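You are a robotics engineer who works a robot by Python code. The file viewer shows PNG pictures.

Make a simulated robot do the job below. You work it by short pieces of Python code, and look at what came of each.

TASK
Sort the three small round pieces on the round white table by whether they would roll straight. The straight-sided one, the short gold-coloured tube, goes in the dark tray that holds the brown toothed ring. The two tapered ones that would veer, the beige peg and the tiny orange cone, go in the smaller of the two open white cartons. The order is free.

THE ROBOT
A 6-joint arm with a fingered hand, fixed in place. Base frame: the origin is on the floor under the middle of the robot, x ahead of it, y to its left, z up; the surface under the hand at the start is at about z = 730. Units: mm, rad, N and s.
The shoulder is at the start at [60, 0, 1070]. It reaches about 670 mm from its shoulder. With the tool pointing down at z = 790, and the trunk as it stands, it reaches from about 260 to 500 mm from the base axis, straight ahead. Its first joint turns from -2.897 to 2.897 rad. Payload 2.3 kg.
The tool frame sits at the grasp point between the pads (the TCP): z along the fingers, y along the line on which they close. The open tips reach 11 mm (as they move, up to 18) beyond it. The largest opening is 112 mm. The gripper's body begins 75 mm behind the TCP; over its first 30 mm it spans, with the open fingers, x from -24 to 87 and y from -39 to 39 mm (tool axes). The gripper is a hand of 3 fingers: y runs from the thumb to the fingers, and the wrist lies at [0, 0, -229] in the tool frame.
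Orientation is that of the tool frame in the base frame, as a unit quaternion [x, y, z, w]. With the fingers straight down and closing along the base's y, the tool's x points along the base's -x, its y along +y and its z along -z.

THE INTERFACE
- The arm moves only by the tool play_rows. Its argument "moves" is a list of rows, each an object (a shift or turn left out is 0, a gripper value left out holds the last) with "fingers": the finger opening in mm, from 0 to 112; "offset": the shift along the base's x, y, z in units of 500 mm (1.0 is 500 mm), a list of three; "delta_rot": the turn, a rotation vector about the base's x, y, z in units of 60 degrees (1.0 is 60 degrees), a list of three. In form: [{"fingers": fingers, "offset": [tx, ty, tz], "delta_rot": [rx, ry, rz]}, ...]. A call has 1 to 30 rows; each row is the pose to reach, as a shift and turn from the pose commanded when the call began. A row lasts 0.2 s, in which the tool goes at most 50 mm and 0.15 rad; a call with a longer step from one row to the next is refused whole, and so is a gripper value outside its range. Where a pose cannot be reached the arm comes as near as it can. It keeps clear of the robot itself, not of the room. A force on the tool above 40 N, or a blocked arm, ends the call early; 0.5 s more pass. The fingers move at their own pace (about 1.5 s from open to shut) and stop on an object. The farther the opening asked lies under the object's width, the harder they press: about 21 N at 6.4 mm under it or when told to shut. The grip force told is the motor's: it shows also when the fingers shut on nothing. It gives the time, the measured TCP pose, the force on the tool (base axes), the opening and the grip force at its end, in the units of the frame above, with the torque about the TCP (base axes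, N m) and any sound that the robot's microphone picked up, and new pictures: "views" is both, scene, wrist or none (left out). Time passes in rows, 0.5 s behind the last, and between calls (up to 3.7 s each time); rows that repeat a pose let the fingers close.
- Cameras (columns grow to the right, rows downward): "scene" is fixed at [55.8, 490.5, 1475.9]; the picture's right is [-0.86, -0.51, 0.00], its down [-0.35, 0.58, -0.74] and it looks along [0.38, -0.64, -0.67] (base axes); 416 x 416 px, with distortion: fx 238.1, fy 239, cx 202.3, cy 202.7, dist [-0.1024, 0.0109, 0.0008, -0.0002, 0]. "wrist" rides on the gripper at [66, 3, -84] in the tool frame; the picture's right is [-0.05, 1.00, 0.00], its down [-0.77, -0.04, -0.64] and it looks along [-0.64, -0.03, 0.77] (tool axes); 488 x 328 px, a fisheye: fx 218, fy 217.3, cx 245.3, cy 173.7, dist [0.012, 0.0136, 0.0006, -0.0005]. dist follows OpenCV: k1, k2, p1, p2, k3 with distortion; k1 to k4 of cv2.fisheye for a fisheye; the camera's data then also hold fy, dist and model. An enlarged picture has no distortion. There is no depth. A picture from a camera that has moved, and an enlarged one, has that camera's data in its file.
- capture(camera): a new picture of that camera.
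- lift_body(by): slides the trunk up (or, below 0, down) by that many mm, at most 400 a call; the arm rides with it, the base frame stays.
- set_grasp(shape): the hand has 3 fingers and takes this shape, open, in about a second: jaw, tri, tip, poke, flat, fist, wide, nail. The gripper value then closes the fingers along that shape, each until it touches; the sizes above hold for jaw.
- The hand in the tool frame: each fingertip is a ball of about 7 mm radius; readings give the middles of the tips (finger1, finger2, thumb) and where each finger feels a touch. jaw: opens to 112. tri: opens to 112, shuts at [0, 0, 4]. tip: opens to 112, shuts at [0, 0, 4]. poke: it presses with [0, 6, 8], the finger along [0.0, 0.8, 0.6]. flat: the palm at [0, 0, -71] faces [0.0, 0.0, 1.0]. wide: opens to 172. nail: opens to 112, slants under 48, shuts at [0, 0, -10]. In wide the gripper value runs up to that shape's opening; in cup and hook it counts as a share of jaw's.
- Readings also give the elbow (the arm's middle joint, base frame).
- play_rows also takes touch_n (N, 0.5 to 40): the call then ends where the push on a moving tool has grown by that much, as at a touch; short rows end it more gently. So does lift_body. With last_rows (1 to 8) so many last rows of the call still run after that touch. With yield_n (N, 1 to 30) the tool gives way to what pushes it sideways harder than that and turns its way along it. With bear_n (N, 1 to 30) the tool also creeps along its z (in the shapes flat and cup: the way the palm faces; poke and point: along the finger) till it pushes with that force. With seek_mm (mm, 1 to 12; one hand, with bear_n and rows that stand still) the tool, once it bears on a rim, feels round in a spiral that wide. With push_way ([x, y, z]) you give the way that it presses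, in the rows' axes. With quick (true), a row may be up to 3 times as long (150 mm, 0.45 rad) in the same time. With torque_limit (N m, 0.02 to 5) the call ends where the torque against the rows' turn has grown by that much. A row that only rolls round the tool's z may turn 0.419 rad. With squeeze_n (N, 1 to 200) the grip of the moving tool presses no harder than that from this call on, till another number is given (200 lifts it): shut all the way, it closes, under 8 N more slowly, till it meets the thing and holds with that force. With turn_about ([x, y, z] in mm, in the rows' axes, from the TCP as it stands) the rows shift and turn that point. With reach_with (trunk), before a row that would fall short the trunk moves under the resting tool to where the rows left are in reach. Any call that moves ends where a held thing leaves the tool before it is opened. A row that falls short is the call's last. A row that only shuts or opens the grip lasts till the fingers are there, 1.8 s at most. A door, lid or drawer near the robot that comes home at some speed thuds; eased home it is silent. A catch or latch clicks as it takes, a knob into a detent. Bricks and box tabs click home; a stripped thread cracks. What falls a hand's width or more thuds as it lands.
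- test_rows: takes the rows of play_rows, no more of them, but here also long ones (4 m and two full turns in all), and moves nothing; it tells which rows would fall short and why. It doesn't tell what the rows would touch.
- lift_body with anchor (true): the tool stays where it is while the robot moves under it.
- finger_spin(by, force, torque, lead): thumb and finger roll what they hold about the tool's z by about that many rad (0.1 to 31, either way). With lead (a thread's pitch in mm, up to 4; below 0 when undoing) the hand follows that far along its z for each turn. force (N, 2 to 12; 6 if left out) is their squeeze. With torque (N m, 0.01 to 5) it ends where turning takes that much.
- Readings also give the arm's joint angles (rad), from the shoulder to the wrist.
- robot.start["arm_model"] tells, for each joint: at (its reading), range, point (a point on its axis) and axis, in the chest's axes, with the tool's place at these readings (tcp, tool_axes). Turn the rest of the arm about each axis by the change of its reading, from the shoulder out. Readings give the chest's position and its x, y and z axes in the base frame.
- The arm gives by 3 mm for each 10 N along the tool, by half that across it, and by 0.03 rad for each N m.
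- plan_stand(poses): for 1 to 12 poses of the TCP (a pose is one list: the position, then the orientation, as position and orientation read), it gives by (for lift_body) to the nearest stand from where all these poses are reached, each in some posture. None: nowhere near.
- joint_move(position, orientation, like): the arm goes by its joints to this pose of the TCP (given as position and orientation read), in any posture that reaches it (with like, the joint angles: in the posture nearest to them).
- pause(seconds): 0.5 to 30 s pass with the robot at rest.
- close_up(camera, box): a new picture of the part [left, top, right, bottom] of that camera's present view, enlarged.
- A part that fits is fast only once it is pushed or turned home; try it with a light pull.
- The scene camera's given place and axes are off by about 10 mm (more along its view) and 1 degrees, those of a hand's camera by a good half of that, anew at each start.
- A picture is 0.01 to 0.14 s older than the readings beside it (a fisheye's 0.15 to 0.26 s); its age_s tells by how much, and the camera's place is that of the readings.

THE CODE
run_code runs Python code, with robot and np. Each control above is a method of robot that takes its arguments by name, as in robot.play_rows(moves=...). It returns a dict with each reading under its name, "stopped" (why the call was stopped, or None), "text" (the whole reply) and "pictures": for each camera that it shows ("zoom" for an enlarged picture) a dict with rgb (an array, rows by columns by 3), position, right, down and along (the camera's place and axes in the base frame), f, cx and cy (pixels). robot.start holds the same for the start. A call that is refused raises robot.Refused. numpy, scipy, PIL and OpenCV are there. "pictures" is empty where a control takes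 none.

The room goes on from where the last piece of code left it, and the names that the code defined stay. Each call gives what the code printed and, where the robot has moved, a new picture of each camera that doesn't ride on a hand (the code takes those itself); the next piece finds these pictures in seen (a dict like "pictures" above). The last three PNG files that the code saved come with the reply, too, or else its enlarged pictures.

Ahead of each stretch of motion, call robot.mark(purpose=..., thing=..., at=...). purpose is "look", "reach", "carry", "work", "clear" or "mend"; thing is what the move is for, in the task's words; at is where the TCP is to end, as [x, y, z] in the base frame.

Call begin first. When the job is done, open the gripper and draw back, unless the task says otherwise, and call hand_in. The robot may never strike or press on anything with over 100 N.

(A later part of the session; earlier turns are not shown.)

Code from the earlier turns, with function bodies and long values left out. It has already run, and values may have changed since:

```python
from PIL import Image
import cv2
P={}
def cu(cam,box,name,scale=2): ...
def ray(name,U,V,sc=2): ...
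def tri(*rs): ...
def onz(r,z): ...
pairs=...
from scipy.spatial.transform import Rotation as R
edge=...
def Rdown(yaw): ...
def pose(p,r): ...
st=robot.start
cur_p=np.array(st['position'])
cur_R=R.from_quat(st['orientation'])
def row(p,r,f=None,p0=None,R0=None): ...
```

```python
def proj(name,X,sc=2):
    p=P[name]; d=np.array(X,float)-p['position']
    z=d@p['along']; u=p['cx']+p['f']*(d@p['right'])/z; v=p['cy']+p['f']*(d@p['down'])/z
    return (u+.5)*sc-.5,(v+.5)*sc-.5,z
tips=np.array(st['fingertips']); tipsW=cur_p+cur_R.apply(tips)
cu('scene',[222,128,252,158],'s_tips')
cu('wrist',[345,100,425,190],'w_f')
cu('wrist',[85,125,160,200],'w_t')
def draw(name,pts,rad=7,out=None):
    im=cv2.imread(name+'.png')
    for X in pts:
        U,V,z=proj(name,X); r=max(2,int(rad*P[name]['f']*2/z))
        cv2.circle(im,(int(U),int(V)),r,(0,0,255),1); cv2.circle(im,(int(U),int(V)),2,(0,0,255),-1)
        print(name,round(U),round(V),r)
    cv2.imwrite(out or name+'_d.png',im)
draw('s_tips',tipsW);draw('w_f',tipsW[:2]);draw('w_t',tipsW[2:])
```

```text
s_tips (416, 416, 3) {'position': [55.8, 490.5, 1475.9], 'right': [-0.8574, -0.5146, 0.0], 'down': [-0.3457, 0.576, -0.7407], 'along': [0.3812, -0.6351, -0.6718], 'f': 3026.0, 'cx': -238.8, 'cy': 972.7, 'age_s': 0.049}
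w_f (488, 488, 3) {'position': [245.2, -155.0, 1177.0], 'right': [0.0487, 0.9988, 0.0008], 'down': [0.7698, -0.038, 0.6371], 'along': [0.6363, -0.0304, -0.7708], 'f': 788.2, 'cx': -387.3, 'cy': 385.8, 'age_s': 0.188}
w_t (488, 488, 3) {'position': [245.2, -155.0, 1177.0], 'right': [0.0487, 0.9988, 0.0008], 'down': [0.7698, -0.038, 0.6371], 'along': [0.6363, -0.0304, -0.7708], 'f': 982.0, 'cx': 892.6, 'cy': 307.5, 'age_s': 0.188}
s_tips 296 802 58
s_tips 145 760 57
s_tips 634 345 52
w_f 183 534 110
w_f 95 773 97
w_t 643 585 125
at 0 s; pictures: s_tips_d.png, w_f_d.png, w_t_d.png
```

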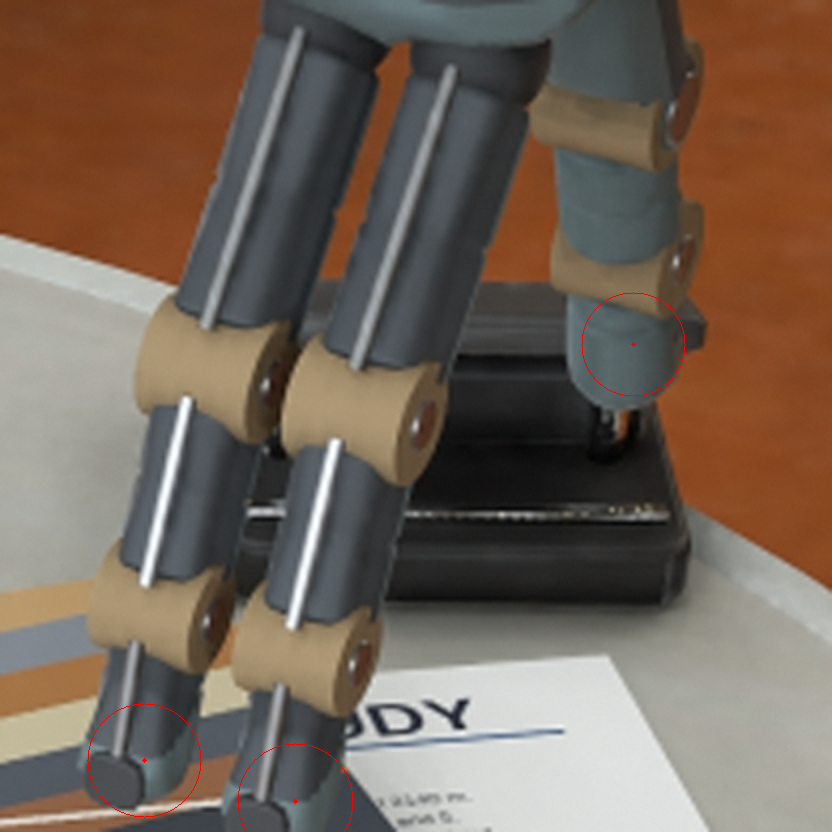

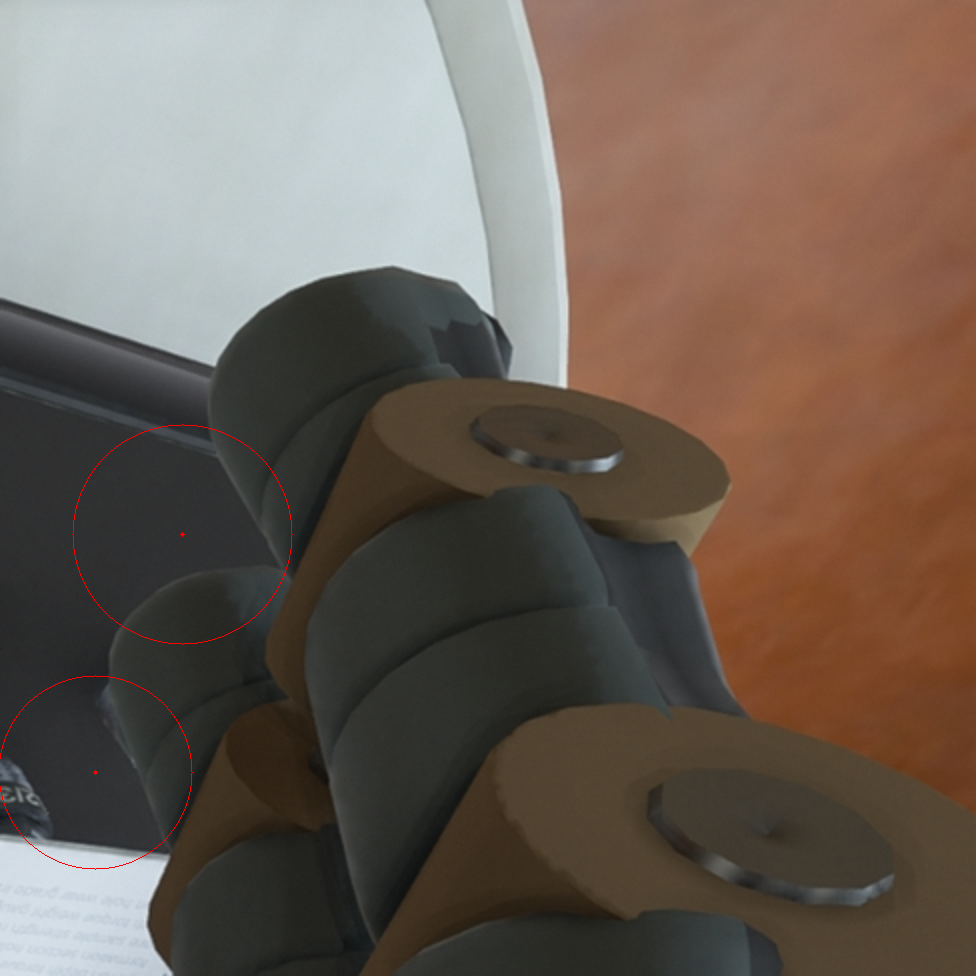

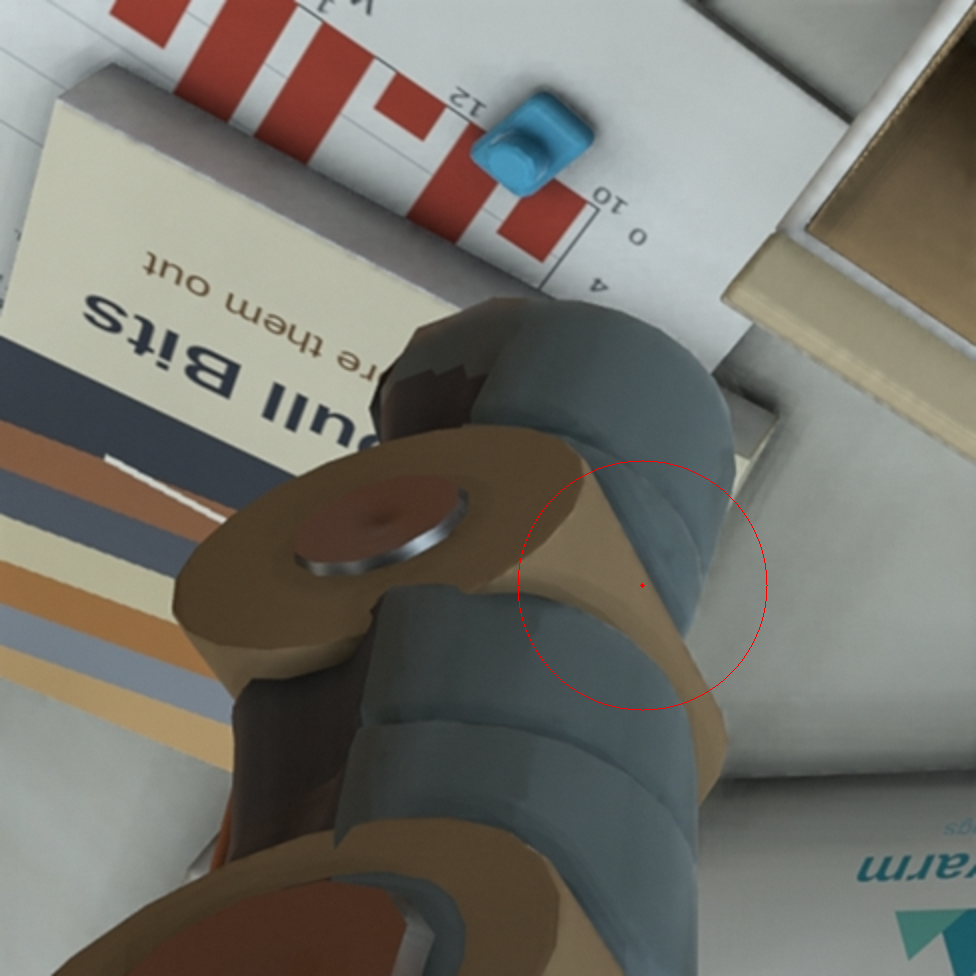

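```python
from scipy.optimize import least_squares
TP={}  # tool pose for each wrist picture
for n in P:
    if n.startswith('w'): TP[n]=(cur_p.copy(),cur_R)
def camcorr(name,x):
    p=P[name]; A=np.stack([p['right'],p['down'],p['along']],1).astype(float); o=np.array(p['position'],float)
    if name.startswith('s'):
        return o+x[0:3], R.from_rotvec(x[3:6]).as_matrix()@A
    tp,tR=TP[name]
    return o+tR.apply(x[6:9]), (tR*R.from_rotvec(x[9:12])*tR.inv()).as_matrix()@A
def projc(name,X,x,sc=2):
    o,A=camcorr(name,x); c=A.T@(np.array(X,float)-o); p=P[name]
    return np.array([(p['cx']+p['f']*c[0]/c[2]+.5)*sc-.5,(p['cy']+p['f']*c[1]/c[2]+.5)*sc-.5]),c[2]
def rayc(name,U,V,x=None,sc=2):
    x=XC if x is None else x
    o,A=camcorr(name,x);p=P[name]; u=(U+.5)/sc-.5; v=(V+.5)/sc-.5
    d=A@np.array([(u-p['cx'])/p['f'],(v-p['cy'])/p['f'],1]); return o,d/np.linalg.norm(d)
OBS={k:list(v) for k,v in pairs.items()}
SIG={k:0.7 for k in OBS}
for k in ('tray near top','tray near bot','tray far top','tray far2 top','peg base','ring top'):SIG[k]=2
FIX=[('s_tips',283,793,tipsW[0],1),('s_tips',136,752,tipsW[1],1),('s_tips',626,350,tipsW[2],1),
     ('w_f',352,395,tipsW[0],1),('w_f',218,672,tipsW[1],1),('w_t',565,440,tipsW[2],1)]
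ZP={'box A bot':(730,3),'box B bot':(730,3),'peg base':(731,4),'cone base':(732,3),'paper corner':(733,3)}
VERT=[('cone tip','cone base'),('peg top','peg base'),('box A top','box A bot'),('box B top','box B bot')]
def perp(r,X):
    o,d=r; v=X-o; return v-d*(v@d)
def solve():
    global XC,PTS
    keys=list(OBS)
    x0=np.concatenate([np.zeros(12)]+[tri(*[ray(*o) for o in OBS[k]])[0] for k in keys])
    def res(x):
        r=[x[0:3]/10,x[3:6]/0.0175,x[6:9]/6,x[9:12]/0.01]
        pts={k:x[12+3*i:15+3*i] for i,k in enumerate(keys)}
        for k in keys:
            for o in OBS[k]: r.append(perp(rayc(*o,x=x),pts[k])/SIG.get(k,0.7))
            if k in ZP: r.append([(pts[k][2]-ZP[k][0])/ZP[k][1]])
        for n,U,V,X,sg in FIX: r.append(perp(rayc(n,U,V,x=x),X)/sg)
        for a,b in VERT: r.append((pts[a]-pts[b])[:2]/1.5)
        return np.concatenate(r)
    so=least_squares(res,x0,x_scale=np.r_[[1]*3,[.002]*3,[1]*3,[.002]*3,[1]*(3*len(keys))]); XC=so.x[:12]
    cov=np.linalg.inv(so.jac.T@so.jac); sd=np.sqrt(np.diag(cov))
    print('scene',XC[:3],np.degrees(XC[3:6]),'wrist',XC[6:9],np.degrees(XC[9:12]),'cost',round(so.cost,1))
    PTS={k:so.x[12+3*i:15+3*i] for i,k in enumerate(keys)}
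    for i,k in enumerate(keys): print(k,PTS[k],'sd',sd[12+3*i:15+3*i],[round(float(np.linalg.norm(perp(rayc(*o),PTS[k]))),1) for o in OBS[k]])
    print([round(float(np.linalg.norm(perp(rayc(n,U,V),X))),1) for n,U,V,X,sg in FIX])
solve()
```

```text
scene [-8.6  7.3  0.6] [-0.4  0.2  0.5] wrist [-12.   -2.9   4.1] [0.  0.1 0.1] cost 7.1
cone tip [ 273.  -410.2  769.8] sd [2.5 2.8 2.1] [0.5, 0.5]
cone base [ 273.2 -410.3  732.4] sd [2.6 2.8 1.9] [0.0, 0.0]
peg top [ 190.8 -328.8  780.3] sd [2.2 2.4 2.1] [0.0, 0.1]
peg base [ 190.8 -328.6  732.1] sd [2.5 2.6 2.7] [0.9, 1.1]
tube top [242.1 -71.7 767. ] sd [2.2 1.8 2.1] [0.1, 0.1]
box A top [ 350.6 -273.   829.7] sd [2.  2.  1.7] [0.6, 0.5]
box A bot [ 350.3 -273.7  730.1] sd [2.4 2.2 1.8] [0.6, 0.5]
box B top [ 466.3 -166.9  831.1] sd [2.2 1.9 1.8] [0.4, 0.2]
box B bot [ 467.  -166.4  730.9] sd [2.5 2.1 2. ] [0.2, 0.1]
box C top [ 549.8 -257.8  827.2] sd [2.6 2.3 2.3] [0.2, 0.2]
box D top [ 433.2 -362.8  828. ] sd [2.5 2.8 2.4] [0.0, 0.0]
flap C [ 554.3 -260.9  847.2] sd [2.5 2.3 2.3] [0.0, 0.0]
flap D [ 436.9 -368.5  847.1] sd [2.4 2.8 2.5] [0.3, 0.3]
tray near top [415.6 -55.8 804.1] sd [2.8 2.3 3.4] [0.4, 0.4]
tray near bot [412.8 -55.9 733.2] sd [3.1 2.6 3.8] [0.1, 0.1]
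tray far top [ 646.9 -137.3  798.9] sd [4.1 3.1 4. ] [0.5, 0.5]
tray far2 top [749.7 152.7 798.7] sd [4.6 3.5 4.4] [0.5, 0.5]
ring top [561.9 -41.7 798.5] sd [3.5 2.7 3.7] [0.2, 0.2]
nozzle [599.7  36.3 775.9] sd [3.  2.5 2.8] [0.2, 0.2]
paper1 [677.6 -13.4 780.1] sd [3.2 2.7 3. ] [0.2, 0.2]
paper corner [ 304.8 -521.6  732.2] sd [3.  4.  2.3] [0.2, 0.2]
[0.1, 0.1, 0.0, 0.6, 0.4, 0.6]
at 0 s; pictures: none, as the robot has not moved
```

```python
from scipy.spatial.transform import Slerp
from scipy.interpolate import PchipInterpolator
def ori(yaw,lean=0,phi=0):
    ax=np.array([np.sin(np.radians(phi)),-np.cos(np.radians(phi)),0])
    return R.from_rotvec(ax*np.radians(lean))*Rdown(yaw)
print(ori(0,10,0).apply([0,0,1])*100)
STATE={'w':np.array([*cur_p,0,0,0,112.])}   # x y z yaw leanx leany fingers
def W(p,yaw,lean=0,phi=0,f=None):
    return np.array([*p,yaw,lean*np.cos(np.radians(phi)),lean*np.sin(np.radians(phi)),np.nan if f is None else f],float)
def wR(w): return ori(w[3],np.hypot(w[4],w[5]),np.degrees(np.arctan2(w[5],w[4])))
def plan(ws,vmax=38,wmax=0.13,ease=3,fing=True):
    w0=STATE['w'].copy(); w0[:3]=cur_p
    ws=[w0]+[w.copy() for w in ws]
    for i in range(1,len(ws)):
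        if np.isnan(ws[i][6]): ws[i][6]=ws[i-1][6]
    ws=np.array(ws)
    def dist(a,b): return max(np.linalg.norm(a[:3]-b[:3])/vmax,np.radians(np.linalg.norm(a[3:6]-b[3:6]))/wmax,1e-3)
    t=np.r_[0,np.cumsum([dist(a,b) for a,b in zip(ws[:-1],ws[1:])])]
    f=PchipInterpolator(t,ws); tt=np.linspace(0,t[-1],600); D=f(tt)
    s=np.r_[0,np.cumsum([max(np.linalg.norm(a[:3]-b[:3])/vmax,np.radians(np.linalg.norm(a[3:6]-b[3:6]))/wmax,1e-9) for a,b in zip(D[:-1],D[1:])])]
    n=1
    while True:
        v=np.array([min(1,(i+1)/ease,(n-i)/(ease+1)) for i in range(n)])
        if v.sum()>=s[-1]:break
        n+=1
    ss=np.cumsum(v)/v.sum()*s[-1]
    return f(np.interp(ss,s,tt))
def rows_of(path,fing=True): return [row(w[:3],wR(w),w[6] if fing else None) for w in path]
def upd(r):
    global cur_p,cur_R,last
    last=r; cur_p=np.array(r['position'],float); cur_R=R.from_quat(r['orientation'])
def go(path,fing=True,**kw):
    r=robot.play_rows(moves=rows_of(path,fing),**kw); upd(r); STATE['w']=path[-1].copy()
    print(r['text']); print('rot err deg',np.degrees((cur_R*wR(path[-1]).inv()).as_rotvec()),'pos err',cur_p-path[-1][:3])
    return r
def cuw(box,name,scale=2):
    p=cu('wrist',box,name,scale); TP[name]=(cur_p.copy(),cur_R); return p
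path=plan([W((262,-90,930),-85,f=75),W((242,-72,815),-110,f=60)])
print(len(path));print(path)
print(robot.test_rows(moves=rows_of(path)+[row((242,-72,750),ori(-110),60)])['text'])
```

```text
[ 17.4   0.  -98.5]
18
[[ 309.3 -156.4 1095.    -2.4    0.     0.   111.3]
 [ 307.3 -152.3 1093.5   -7.1    0.     0.   109.7]
 [ 304.1 -146.3 1088.7  -14.3    0.     0.   107.2]
 [ 300.7 -140.3 1081.   -21.4    0.     0.   104.6]
 [ 297.1 -134.4 1070.7  -28.5    0.     0.   101.7]
 [ 293.2 -128.5 1058.   -35.6    0.     0.    98.8]
 [ 289.1 -122.8 1043.4  -42.8    0.     0.    95.6]
 [ 284.9 -117.1 1027.   -49.9    0.     0.    92.4]
 [ 280.5 -111.5 1009.1  -57.     0.     0.    89. ]
 [ 275.9 -105.9  990.   -64.1    0.     0.    85.6]
 [ 271.3 -100.4  970.   -71.3    0.     0.    82. ]
 [ 266.5  -95.   949.4  -78.4    0.     0.    78.4]
 [ 261.6  -89.6  928.5  -85.5    0.     0.    74.7]
 [ 256.4  -84.3  901.9  -92.6    0.     0.    70.8]
 [ 250.7  -79.2  868.4  -99.8    0.     0.    66.5]
 [ 246.3  -75.6  841.7 -104.9    0.     0.    63.2]
 [ 243.5  -73.2  823.9 -108.3    0.     0.    61.1]
 [ 242.   -72.   815.  -110.     0.     0.    60. ]]
every row is in reach
fingertips at the last pose, as now bent (base frame): [[305.0, -85.0, 744.0], [299.0, -104.0, 744.0], [184.0, -52.0, 745.0]]
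at 0 s; pictures: scene
```

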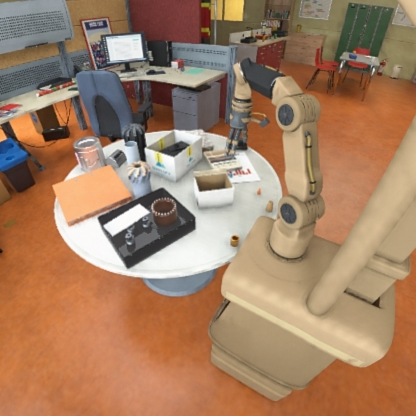

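```python
robot.mark(purpose='reach',thing='short gold-coloured tube',at=[242,-72,815])
r=go(path,views='wrist')
Image.fromarray(r['pictures']['wrist']['rgb']).resize((976,656),Image.LANCZOS).save('w1.png')
def fish(X,pic=None):
    p=pic or robot.capture(camera='wrist')['pictures']['wrist']
    A=np.stack([p['right'],p['down'],p['along']],1); o=p['position']+cur_R.apply(XC[6:9])
    c=A.T@(np.array(X,float)-o); rr=np.hypot(c[0],c[1]); th=np.arctan2(rr,c[2]); k=p['dist']
    td=th*(1+k[0]*th**2+k[1]*th**4+k[2]*th**6+k[3]*th**8)
    return p['cx']+p['f']*td*c[0]/rr,p['cy']+p['fy']*td*c[1]/rr
def look(X,name,half=45):
    u,v=fish(X); b=[int(max(0,u-half)),int(max(0,v-half)),int(min(488,u+half)),int(min(328,v+half))]
    return cuw(b,name)
look(PTS['tube top'],'w1_tube',55)
print(projc('w1_tube',PTS['tube top'],XC))
cu('scene',[195,180,275,260],'s1_tube')
```

```text
time: 4.6
position: [243.7, -73.0, 813.7]
orientation: [0.818, 0.575, -0.001, 0.001]
wrist_force: [0.3, -0.4, 0.3]
ft_torque: [-0.03, 0.02, -0.01]
opening: 59.9
gripper_force: 0.1
shape: jaw
fingertips: [[9.8, 36.5, 4.1], [-10.0, 35.9, 4.3], [0.3, -36.9, 4.0]]
joint angles: [0.379, 0.553, 0.0, 2.475, -0.047, 0.133, -0.051]
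elbow: [195.9, -54.9, 1250.1]
joints allow a turn about the tool's z of: [3.142, -1.222]
trunk travel left (down, up): [-425.0, 165.0]
chest position: [-0.4, 0.2, 1071.3]
chest axes: [[1.0, 0.0, 0.0006], [0.0, 1.0, -0.0008], [-0.0006, 0.0008, 1.0]]
rot err deg [-0.2  0.   0.2] pos err [ 1.7 -1.  -1.3]
w1_tube (488, 488, 3) {'position': [270.3, -10.3, 896.0], 'right': [0.9237, -0.3832, -0.0007], 'down': [-0.295, -0.7121, 0.637], 'along': [-0.2445, -0.5882, -0.7708], 'f': 853.3, 'cx': 245.3, 'cy': 506.5, 'age_s': 0.183}
(array([490.7, 539. ]), np.float64(131.68313846018654))
s1_tube (416, 416, 3) {'position': [55.8, 490.5, 1475.9], 'right': [-0.8574, -0.5146, 0.0], 'down': [-0.3457, 0.576, -0.7407], 'along': [0.3812, -0.6351, -0.6718], 'f': 1220.2, 'cx': 37.6, 'cy': 118.1, 'age_s': 0.111}
at 5 s; pictures: scene, w1.png, w1_tube.png, s1_tube.png
```

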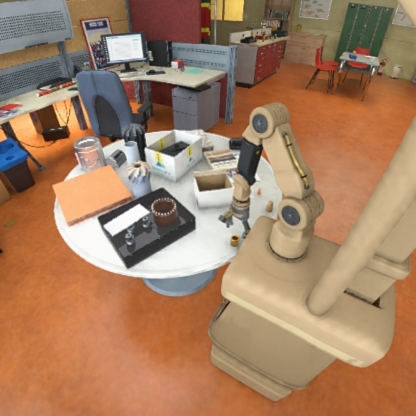

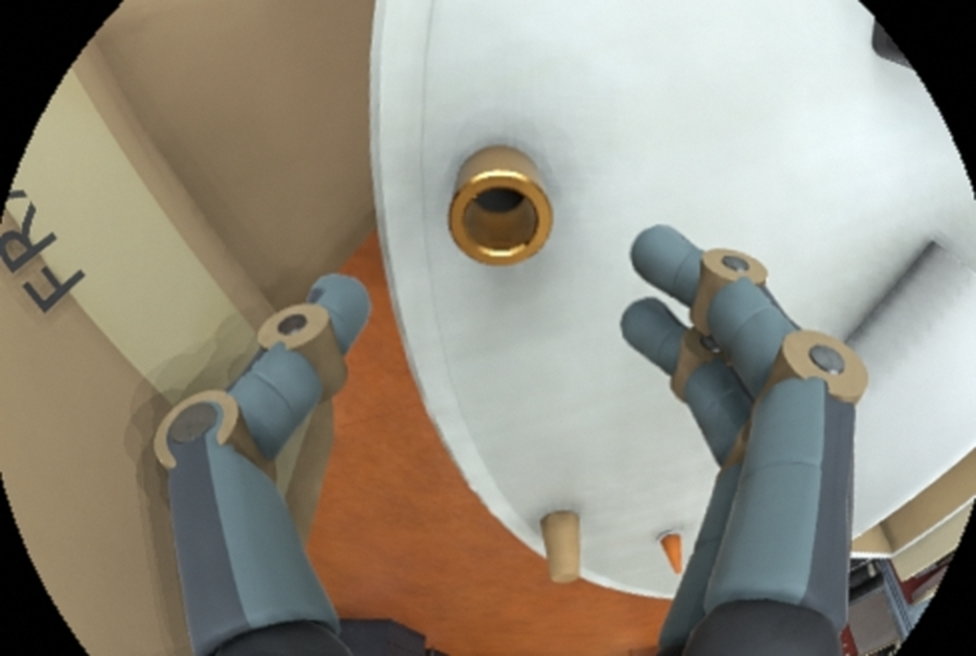

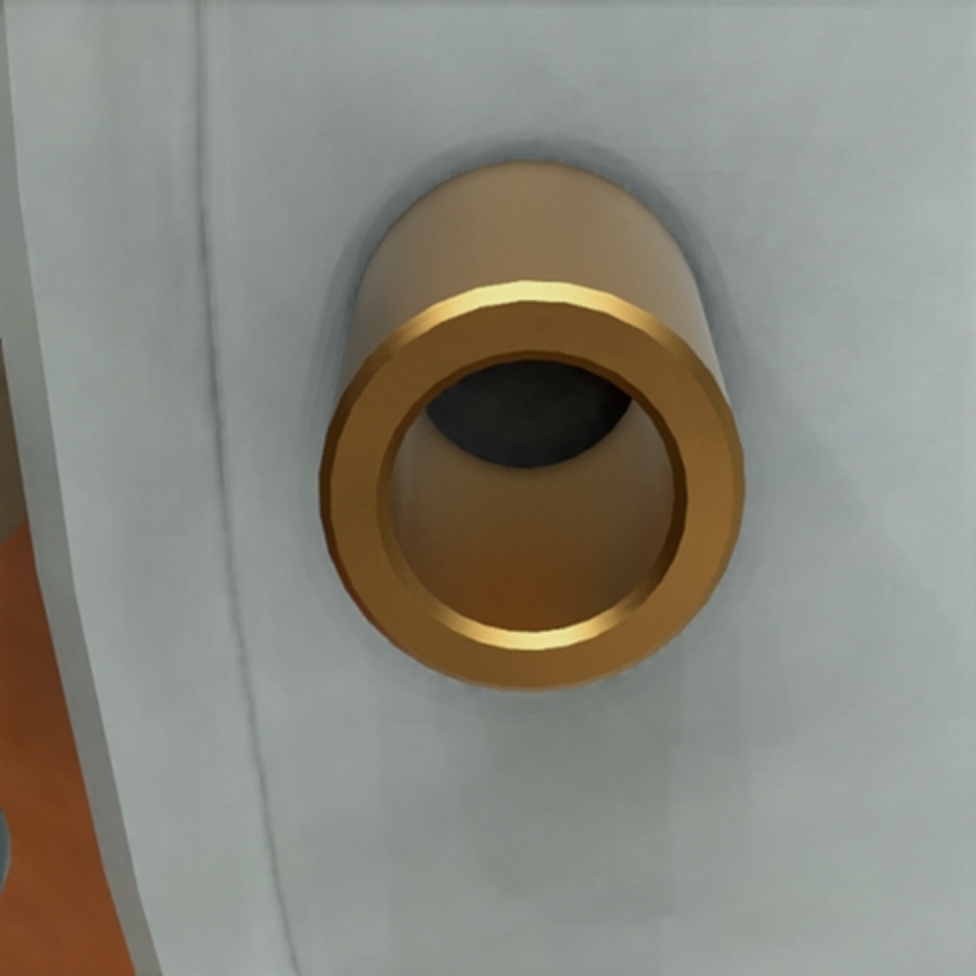

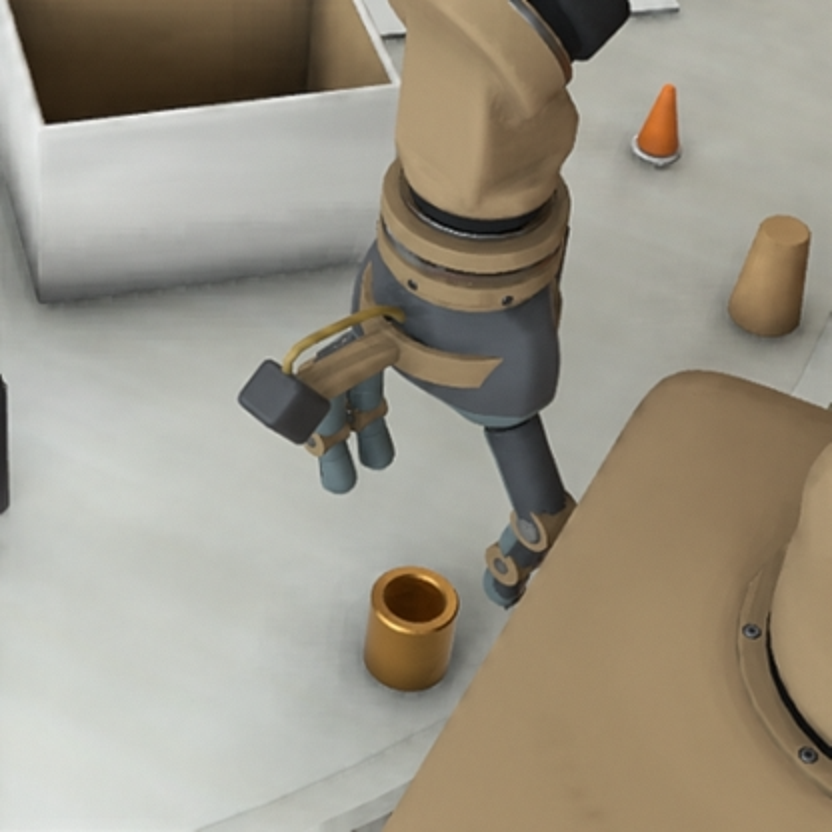

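```python
cuw([255,240,355,305],'w1_pc')
cuw([135,95,365,200],'w1_tips')
tips1=cur_p+cur_R.apply(np.array(last['fingertips']))
def drawc(name,pts,rad=7):
    im=cv2.imread(name+'.png')
    for X in pts:
        (U,V),z=projc(name,X,XC); r=max(2,int(rad*P[name]['f']*2/z))
        cv2.circle(im,(int(U),int(V)),r,(0,0,255),1); cv2.circle(im,(int(U),int(V)),2,(0,0,255),-1)
        print(name,round(U),round(V),r)
    cv2.imwrite(name+'_d.png',im)
drawc('w1_tips',tips1); drawc('s1_tube',tips1); drawc('w1_pc',[PTS[k] for k in ('cone tip','cone base','peg top','peg base')],1)
```

```text
w1_pc (488, 488, 3) {'position': [270.3, -10.3, 896.0], 'right': [0.9237, -0.3832, -0.0007], 'down': [-0.295, -0.7121, 0.637], 'along': [-0.2445, -0.5882, -0.7708], 'f': 837.3, 'cx': -38.8, 'cy': -204.4, 'age_s': 0.183}
w1_tips (488, 488, 3) {'position': [270.3, -10.3, 896.0], 'right': [0.9237, -0.3832, -0.0007], 'down': [-0.295, -0.7121, 0.637], 'along': [-0.2445, -0.5882, -0.7708], 'f': 401.2, 'cx': 231.8, 'cy': 301.2, 'age_s': 0.183}
w1_tips 795 446 61
w1_tips 758 581 53
w1_tips 184 540 56
s1_tube 336 473 18
s1_tube 375 450 18
s1_tube 498 581 19
w1_pc 752 623 5
w1_pc 685 424 4
w1_pc 225 594 5
w1_pc 190 318 5
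at 5 s; pictures: w1_tips_d.png, s1_tube_d.png, w1_pc_d.png
```

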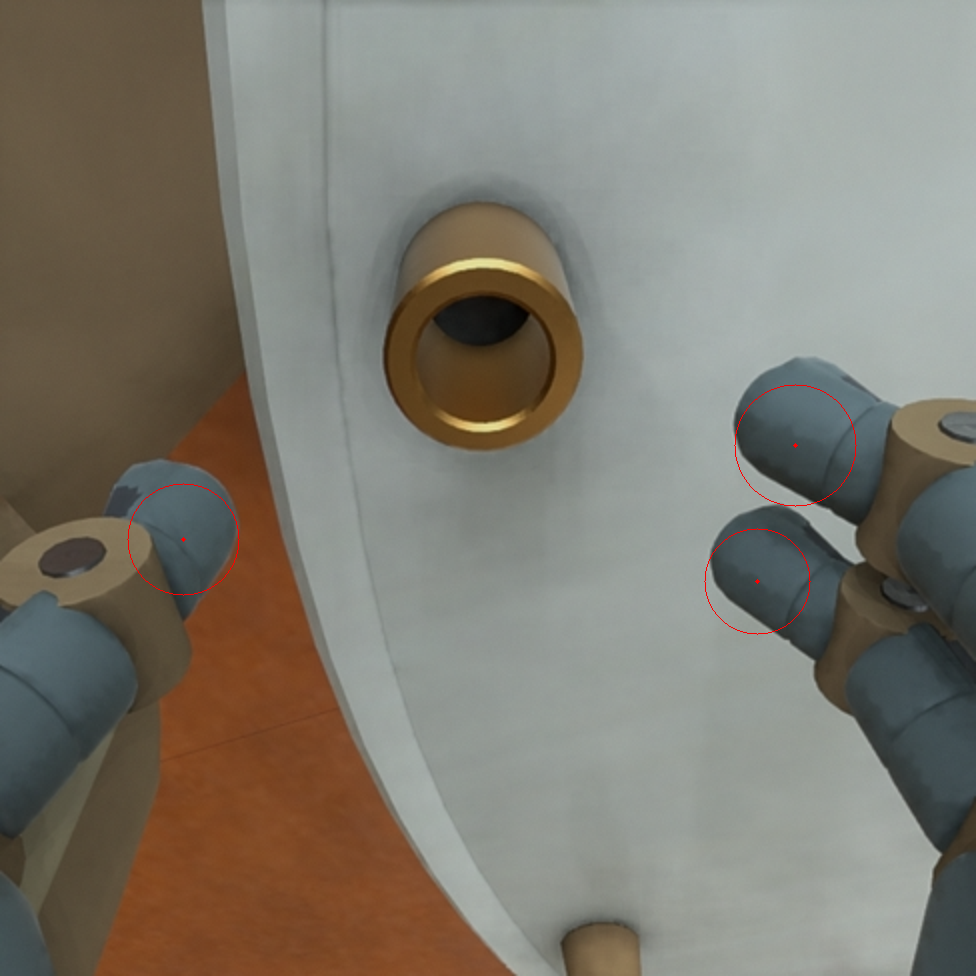

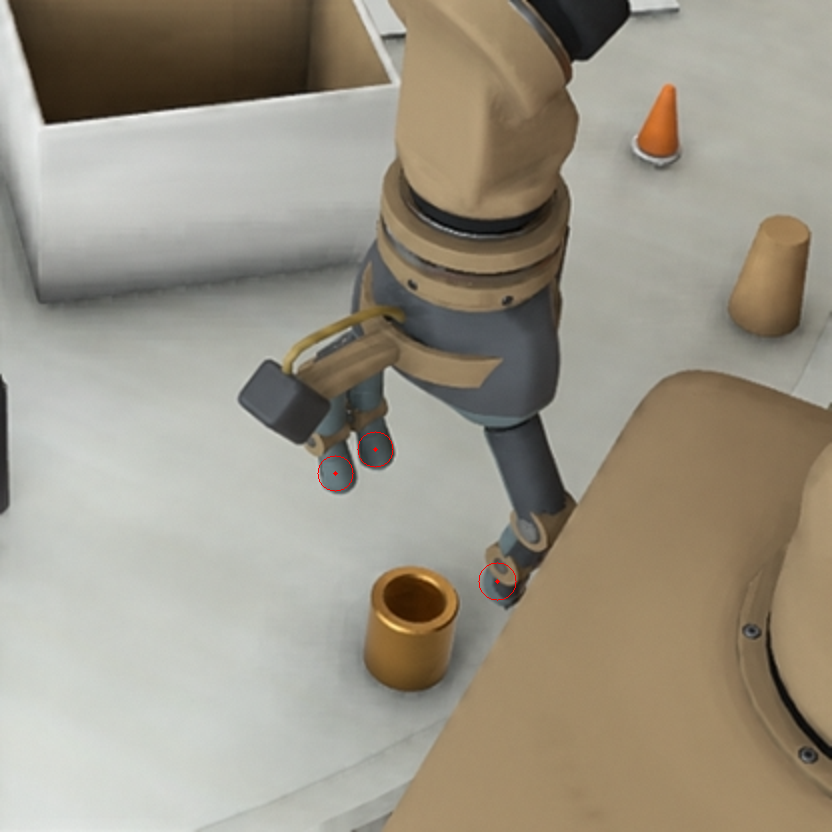

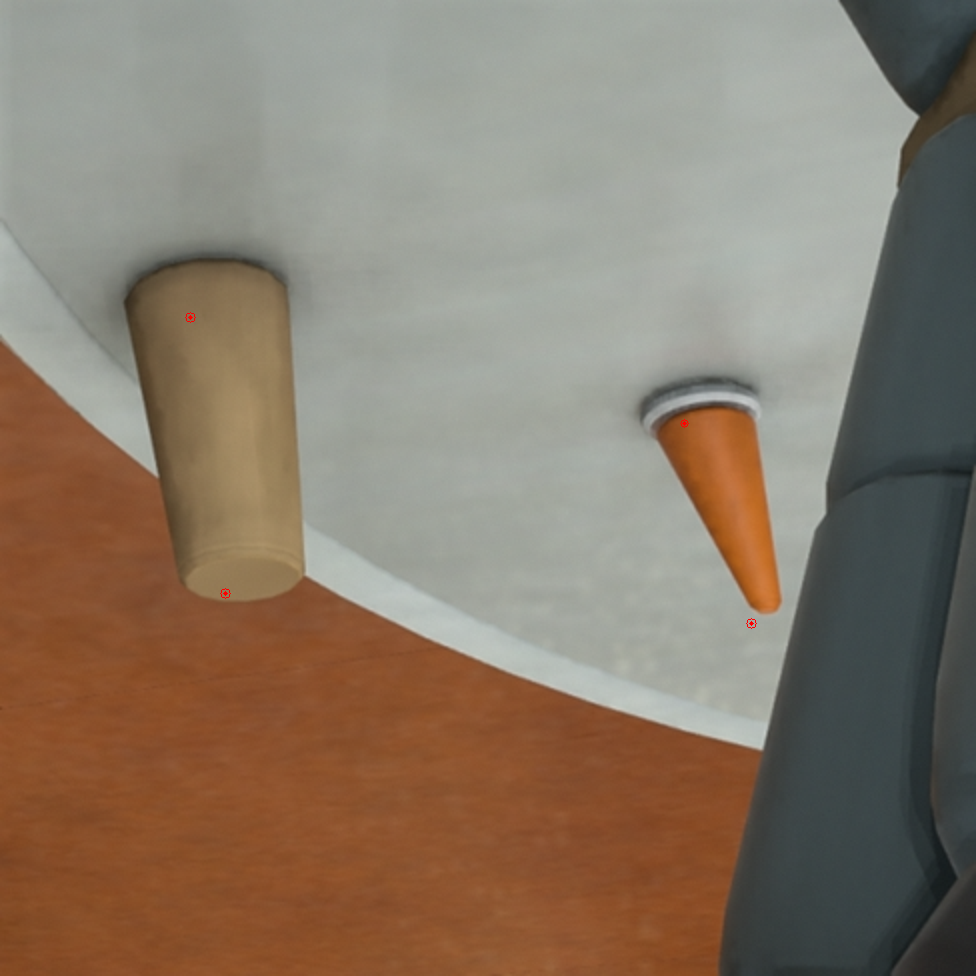

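```python
OBS['tube top'].append(('w1_tube',532,485))
OBS['peg top'].append(('w1_pc',243,579));OBS['peg base'].append(('w1_pc',207,297))
OBS['cone tip'].append(('w1_pc',766,608));OBS['cone base'].append(('w1_pc',701,415))
FIX+=[('w1_tips',797,423,tips1[0],.7),('w1_tips',764,559,tips1[1],.7),('w1_tips',178,519,tips1[2],.7),
      ('s1_tube',338,475,tips1[0],1),('s1_tube',377,452,tips1[1],1),('s1_tube',502,585,tips1[2],1)]
solve()
def width(name,a,b,z):
    return np.linalg.norm(onz(rayc(name,*a),z)-onz(rayc(name,*b),z))
print('tube d',width('w1_tube',(319,487),(745,483),PTS['tube top'][2]-1))
print('tube near bottom edge on 730',onz(rayc('w1_tube',530,160),730))
print('peg top d',width('w1_pc',(181,582),(305,572),PTS['peg top'][2]),'base',width('w1_pc',(125,305),(288,290),731))
print('cone flange d',width('w1_pc',(642,420),(761,410),733),'base',width('w1_pc',(657,430),(755,420),735))
```

```text
scene [-12.    7.5  -1.7] [-0.5 -0.2  0.6] wrist [-13.7  -3.    3.8] [ 0.1 -0.   0.1] cost 18.7
cone tip [ 275.8 -411.5  769.2] sd [1.5 2.1 1.3] [0.6, 0.5, 0.3]
cone base [ 276.1 -411.1  732.6] sd [1.5 2.1 1.4] [0.2, 0.1, 0.2]
peg top [ 193.4 -329.7  779.8] sd [1.2 1.5 1.1] [0.2, 0.1, 0.2]
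peg base [ 193.5 -329.5  731. ] sd [1.5 1.9 1.9] [1.2, 0.9, 0.8]
tube top [244.8 -71.9 765.9] sd [0.5 0.8 1.4] [0.7, 0.2, 0.8]
box A top [ 353.1 -273.6  829.8] sd [1.1 1.4 1.5] [0.3, 0.3]
box A bot [ 353.1 -274.4  730.4] sd [1.1 1.4 1.5] [0.6, 0.6]
box B top [ 468.7 -167.4  831.9] sd [1.  1.2 1.4] [0.6, 0.4]
box B bot [ 469.7 -166.9  731.7] sd [1.  1.3 1.5] [0.2, 0.1]
box C top [ 552.1 -258.1  828.7] sd [1.6 1.7 1.7] [0.3, 0.3]
box D top [ 435.7 -363.1  829. ] sd [1.7 2.3 2.2] [0.1, 0.1]
flap C [ 556.5 -261.1  848.7] sd [1.7 1.7 1.7] [0.0, 0.0]
flap D [ 439.2 -368.7  848.2] sd [1.8 2.4 2.2] [0.4, 0.4]
tray near top [418.  -56.2 804.5] sd [2.  1.8 3.2] [0.2, 0.2]
tray near bot [415.5 -56.4 733.6] sd [2.  1.9 3.5] [0.3, 0.3]
tray far top [ 649.5 -137.7  800.4] sd [3.4 2.5 3.4] [0.6, 0.6]
tray far2 top [752.6 152.5 799.9] sd [3.5 2.6 3. ] [0.4, 0.4]
ring top [564.4 -42.1 799.5] sd [2.7 2.1 3.2] [0.2, 0.2]
nozzle [602.3  35.9 776.8] sd [1.5 1.6 1.7] [0.2, 0.2]
paper1 [680.4 -13.8 781.4] sd [1.7 1.9 1.7] [0.1, 0.1]
paper corner [ 307.8 -522.5  732.4] sd [2.1 3.  2.2] [0.1, 0.1]
[0.2, 0.1, 0.3, 2.3, 2.1, 1.3, 0.7, 1.1, 0.8, 0.7, 1.0, 0.8]
tube d 32.84468248347145
tube near bottom edge on 730 [251.3 -58.1 730. ]
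peg top d 20.97606510008614 base 31.18558883346948
cone flange d 23.783050881105254 base 19.434156499989204
at 5 s; pictures: none, as the robot has not moved
```

```python
path=plan([W((244.8,-72,785),-110,f=54),W((244.6,-72,752),-110,f=52)],vmax=20,ease=2)
t=robot.test_rows(moves=rows_of(path));print(len(path),t['text'])
if t['text'].startswith('every row'):
    robot.mark(purpose='reach',thing='short gold-coloured tube',at=[245,-72,752])
    r=go(path)
    if r['stopped'] is None and np.linalg.norm(cur_p-path[-1][:3])<3.5:
        r=robot.play_rows(moves=[{'fingers':15}],squeeze_n=12,views='wrist');upd(r);print(r['text'])
        Image.fromarray(r['pictures']['wrist']['rgb']).resize((976,656),Image.LANCZOS).save('w2.png')
        cu('scene',[205,205,265,265],'s2_tube')
```

```text
5 every row is in reach
fingertips at the last pose, as now bent (base frame): [[282.0, -75.0, 748.0], [275.0, -94.0, 748.0], [210.0, -59.0, 748.0]]
time: 6.0
position: [245.8, -72.2, 753.2]
orientation: [0.82, 0.572, 0.001, 0.001]
wrist_force: [-0.1, -0.5, 0.2]
ft_torque: [-0.01, -0.01, 0.0]
opening: 52.2
gripper_force: 0.0
shape: jaw
fingertips: [[10.4, 33.3, 4.0], [-10.6, 32.9, 4.2], [-0.6, -34.5, 2.7]]
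joint angles: [0.379, 0.869, 0.0, 2.389, 0.017, -0.138, 0.024]
elbow: [240.2, -70.0, 1194.3]
joints allow a turn about the tool's z of: [2.967, -1.222]
trunk travel left (down, up): [-425.0, 165.0]
chest position: [-0.3, 0.1, 1071.3]
chest axes: [[1.0, 0.0, 0.0004], [0.0, 1.0, -0.0008], [-0.0004, 0.0008, 1.0]]
rot err deg [-0.  -0.2 -0.2] pos err [ 1.2 -0.2  1.2]
time: 7.2
position: [245.9, -72.4, 753.1]
orientation: [0.82, 0.573, 0.002, -0.003]
wrist_force: [0.2, -0.1, -1.1]
mean force: [-0.27, 0.03, 0.21]
ft_torque: [-0.01, 0.0, -0.01]
opening: 28.8
gripper_force: 12.4
shape: jaw
fingertips: [[10.3, 19.6, 3.7], [-9.3, 20.1, 3.1], [0.0, -19.1, 1.6]]
touch: [[8.3, 15.1, 4.1], [-7.5, 16.2, 3.6], [-0.4, -14.8, 1.6]]
joint angles: [0.384, 0.869, 0.0, 2.382, -0.031, -0.124, 0.061]
elbow: [239.3, -72.7, 1195.3]
joints allow a turn about the tool's z of: [2.967, -1.222]
trunk travel left (down, up): [-425.0, 165.0]
chest position: [-0.3, 0.1, 1071.3]
chest axes: [[1.0, 0.0, 0.0004], [0.0, 1.0, -0.0008], [-0.0004, 0.0008, 1.0]]
s2_tube (416, 416, 3) {'position': [55.8, 490.5, 1475.9], 'right': [-0.8574, -0.5146, 0.0], 'down': [-0.3457, 0.576, -0.7407], 'along': [0.3812, -0.6351, -0.6718], 'f': 1628.2, 'cx': -18.7, 'cy': -15.2, 'age_s': 0.091}
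at 7 s; pictures: scene, w2.png, s2_tube.png
```

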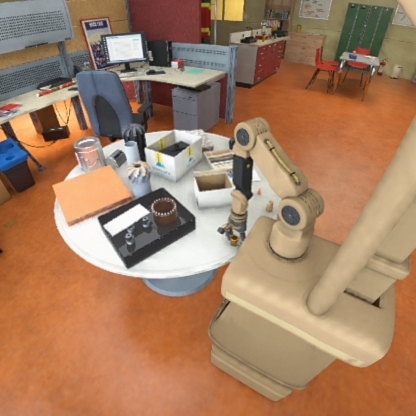

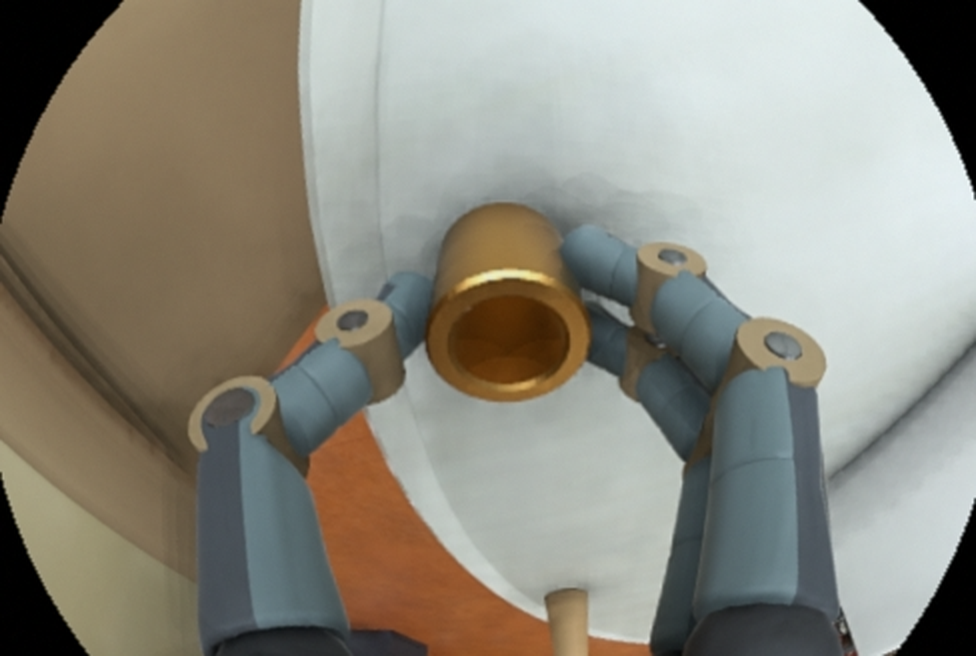

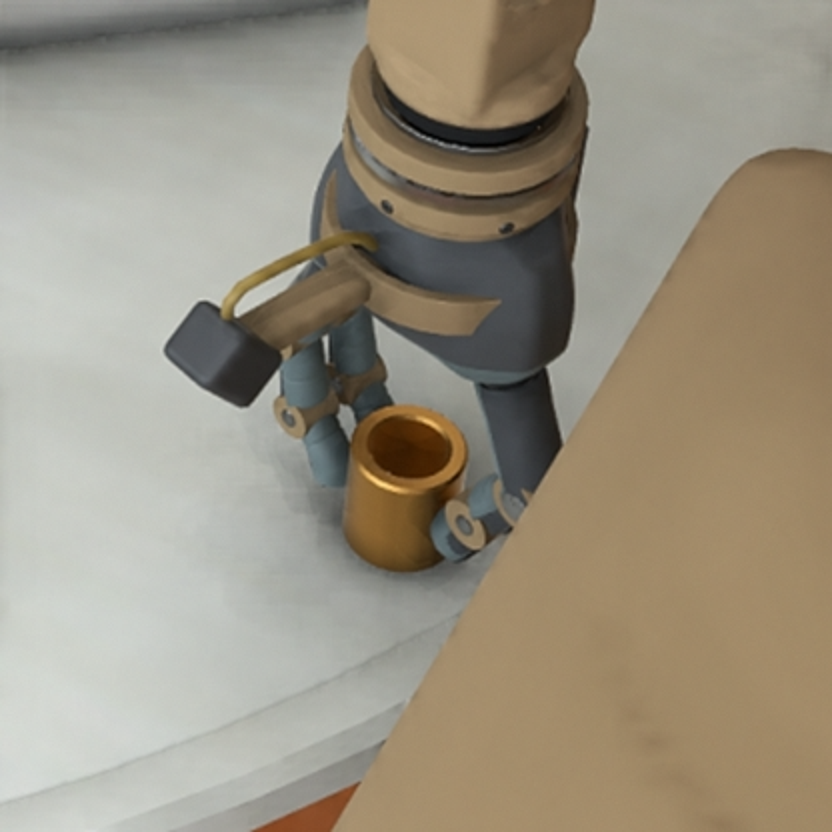

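```python
TR=np.array([500,32.])
path=plan([W((254,-69,800),-112),W((340,-32,862),-145,2,4),W((450,12,866),-182,5,4),W((TR[0]-6,TR[1],838),-195,6,4)],vmax=36)
print(len(path));print(path)
t=robot.test_rows(moves=rows_of(path,False)+[row((*TR,755),ori(-195,6,4))]);print(t['text'])
if t['text'].startswith('every row'):
    robot.mark(purpose='carry',thing='short gold-coloured tube',at=[500,32,757])
    r=go(path,fing=False,views='wrist')
    Image.fromarray(r['pictures']['wrist']['rgb']).resize((976,656),Image.LANCZOS).save('w3.png')
    cu('scene',[115,165,215,265],'s3')
```

```text
16
[[ 246.9  -72.   764.3 -110.1    0.     0.    52. ]
 [ 250.3  -70.6  786.4 -111.     0.     0.    52. ]
 [ 263.3  -65.   816.6 -115.1    0.1    0.    52. ]
 [ 281.3  -57.2  835.4 -122.     0.5    0.    52. ]
 [ 298.7  -49.6  847.6 -129.     0.9    0.1   52. ]
 [ 316.2  -42.1  856.2 -136.     1.4    0.1   52. ]
 [ 334.3  -34.4  861.3 -142.9    1.9    0.1   52. ]
 [ 353.6  -26.5  863.  -149.9    2.3    0.2   52. ]
 [ 373.4  -18.6  864.1 -156.8    2.9    0.2   52. ]
 [ 393.8  -10.7  865.  -163.7    3.5    0.2   52. ]
 [ 414.7   -2.5  865.6 -170.7    4.1    0.3   52. ]
 [ 436.2    6.2  865.9 -177.6    4.6    0.3   52. ]
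 [ 458.4   15.6  864.3 -184.6    5.2    0.4   52. ]
 [ 475.9   23.6  853.  -189.8    5.6    0.4   52. ]
 [ 487.9   29.2  842.9 -193.3    5.9    0.4   52. ]
 [ 494.    32.   838.  -195.     6.     0.4   52. ]]
every row is in reach
fingertips at the last pose, as now bent (base frame): [[504.0, 10.0, 751.0], [484.0, 16.0, 749.0], [504.0, 51.0, 753.0]]
time: 11.4
position: [493.0, 32.2, 837.3]
orientation: [0.99, -0.129, 0.051, -0.008]
wrist_force: [0.2, -0.1, -1.4]
ft_torque: [-0.01, -0.03, 0.04]
opening: 28.1
gripper_force: 11.8
shape: jaw
fingertips: [[10.1, 18.6, 3.8], [-9.3, 20.1, 3.1], [-0.3, -21.0, 2.0]]
touch: [[8.6, 14.4, 4.1], [-7.6, 16.1, 4.1], [0.0, -15.0, 3.3]]
joint angles: [-0.073, 1.084, 0.0, 1.04, -0.291, 1.072, 1.618]
elbow: [273.4, 13.8, 1150.5]
joints allow a turn about the tool's z of: [1.396, -4.538]
trunk travel left (down, up): [-425.0, 165.0]
chest position: [0.6, 1.7, 1069.0]
chest axes: [[1.0, 0.0, -0.0002], [0.0, 1.0, -0.0013], [0.0002, 0.0013, 1.0]]
rot err deg [-0.3  0.1  0.1] pos err [-1.   0.2 -0.7]
s3 (416, 416, 3) {'position': [55.8, 490.5, 1475.9], 'right': [-0.8574, -0.5146, 0.0], 'down': [-0.3457, 0.576, -0.7407], 'along': [0.3812, -0.6351, -0.6718], 'f': 971.8, 'cx': 363.7, 'cy': 156.7, 'age_s': 0.063}
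at 11 s; pictures: scene, w3.png, s3.png
```

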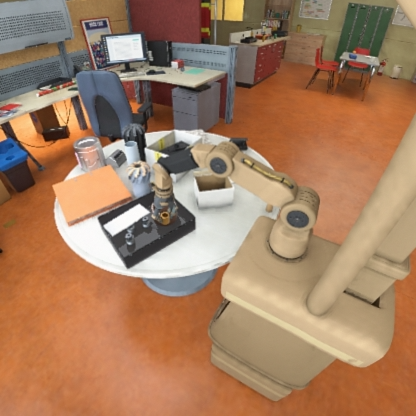

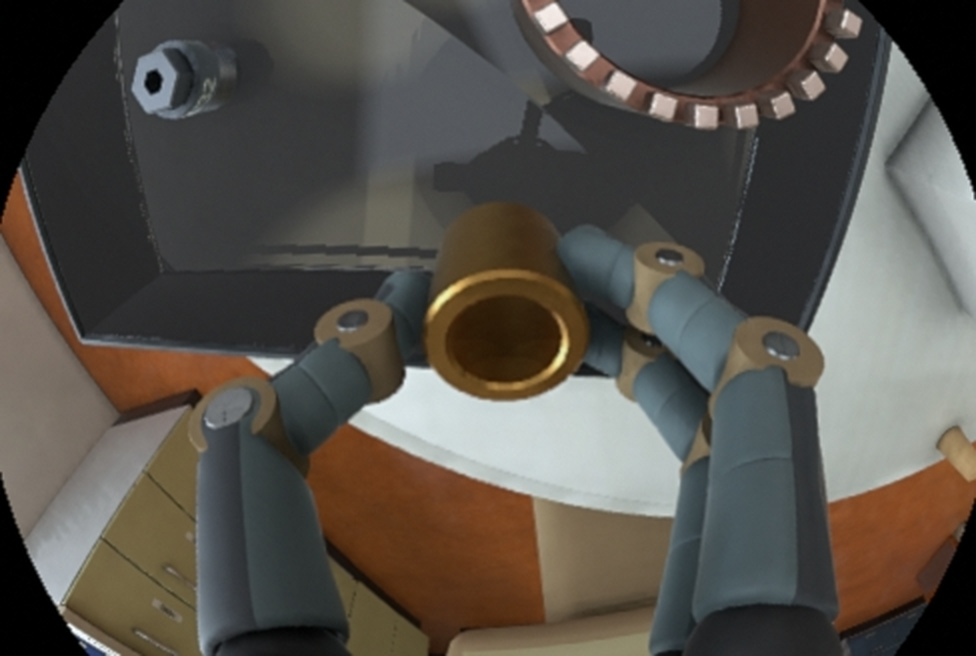

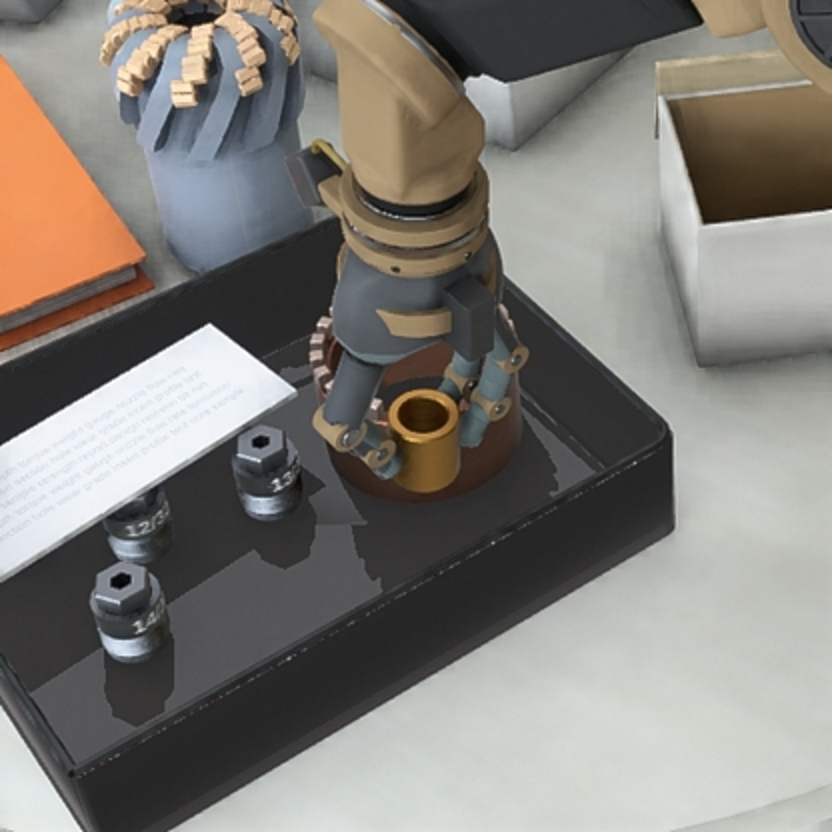

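```python
def fray(U,V,pic,sc=2,tR=None):
    tR=cur_R if tR is None else tR
    u=((U+.5)/sc-.5-pic['cx'])/pic['f']; v=((V+.5)/sc-.5-pic['cy'])/pic['fy']; td=np.hypot(u,v);k=pic['dist'];th=td
    for _ in range(20): th=td/(1+k[0]*th**2+k[1]*th**4+k[2]*th**6+k[3]*th**8)
    A=(tR*R.from_rotvec(XC[9:12])*tR.inv()).as_matrix()@np.stack([pic['right'],pic['down'],pic['along']],1)
    d=A@np.array([np.sin(th)*u/td,np.sin(th)*v/td,np.cos(th)])
    return pic['position']+tR.apply(XC[6:9]),d/np.linalg.norm(d)
pw=r['pictures']['wrist']
x,e=tri(fray(84,340,pw),rayc('s3',75,772));print('rim corner',x,e)
for z_ in (732,736,740,745):print(z_,onz(fray(161,272,pw),z_),onz(fray(380,270,pw),z_))
print('rim',onz(fray(450,369,pw),802),onz(fray(270,356,pw),802))
print('nozzle14',tri(fray(153,82,pw),rayc('s3',121,580)))
def tool(X): return cur_R.inv().apply(X-cur_p)
for nm,U,V,xs in [('thumb knuckle',230,408,10),('thumb outer',192,425,10),('thumb dist',352,320,9),('f knuckle',782,346,19),('f outer',824,362,19),('f dist',668,257,18)]:
    o,d=fray(U,V,pw);o=tool(o);d=cur_R.inv().apply(d);print(nm,o+d*(xs-o[0])/d[0])
for nm,U,V,xs in [('thumb knuckle',346,437,-10),('f knuckle',518,356,-19),('box low',470,355,-45),('box top',468,293,-45)]:
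    o,d=rayc('s3',U,V);o=tool(o);d=cur_R.inv().apply(d);print(nm,o+d*(xs-o[0])/d[0], 'y=0:',o+d*(0-o[1])/d[1])
```

```text
rim corner [520.5 235.9 800. ] [0.5, 0.5]
732 [524.  233.8 732. ] [476.8 101.3 732. ]
736 [524.2 229.2 736. ] [478.1  99.5 736. ]
740 [524.5 224.7 740. ] [479.4  97.7 740. ]
745 [524.9 219.  745. ] [481.   95.5 745. ]
rim [457.9  62.8 802. ] [482.  127.2 802. ]
nozzle14 (array([597.3, 138.4, 776.4]), [0.3, 0.3])
thumb knuckle [ 10.  -45.1 -37.4]
thumb outer [ 10.  -51.3 -41.4]
thumb dist [  9.  -29.4 -13.3]
f knuckle [ 19.   39.8 -37.4]
f outer [ 19.   45.5 -41.3]
f dist [18.  31.1 -9.2]
thumb knuckle [-10.  -48.7 -40.8] y=0: [66.2  0.  60.9]
f knuckle [-19.   38.8 -41.7] y=0: [ -65.3    0.  -104.5]
box low [-45.   -8.7 -94.3] y=0: [-33.8   0.  -79.5]
box top [ -45.    -9.6 -130.6] y=0: [ -32.6    0.  -115.3]
at 11 s; pictures: none, as the robot has not moved
```

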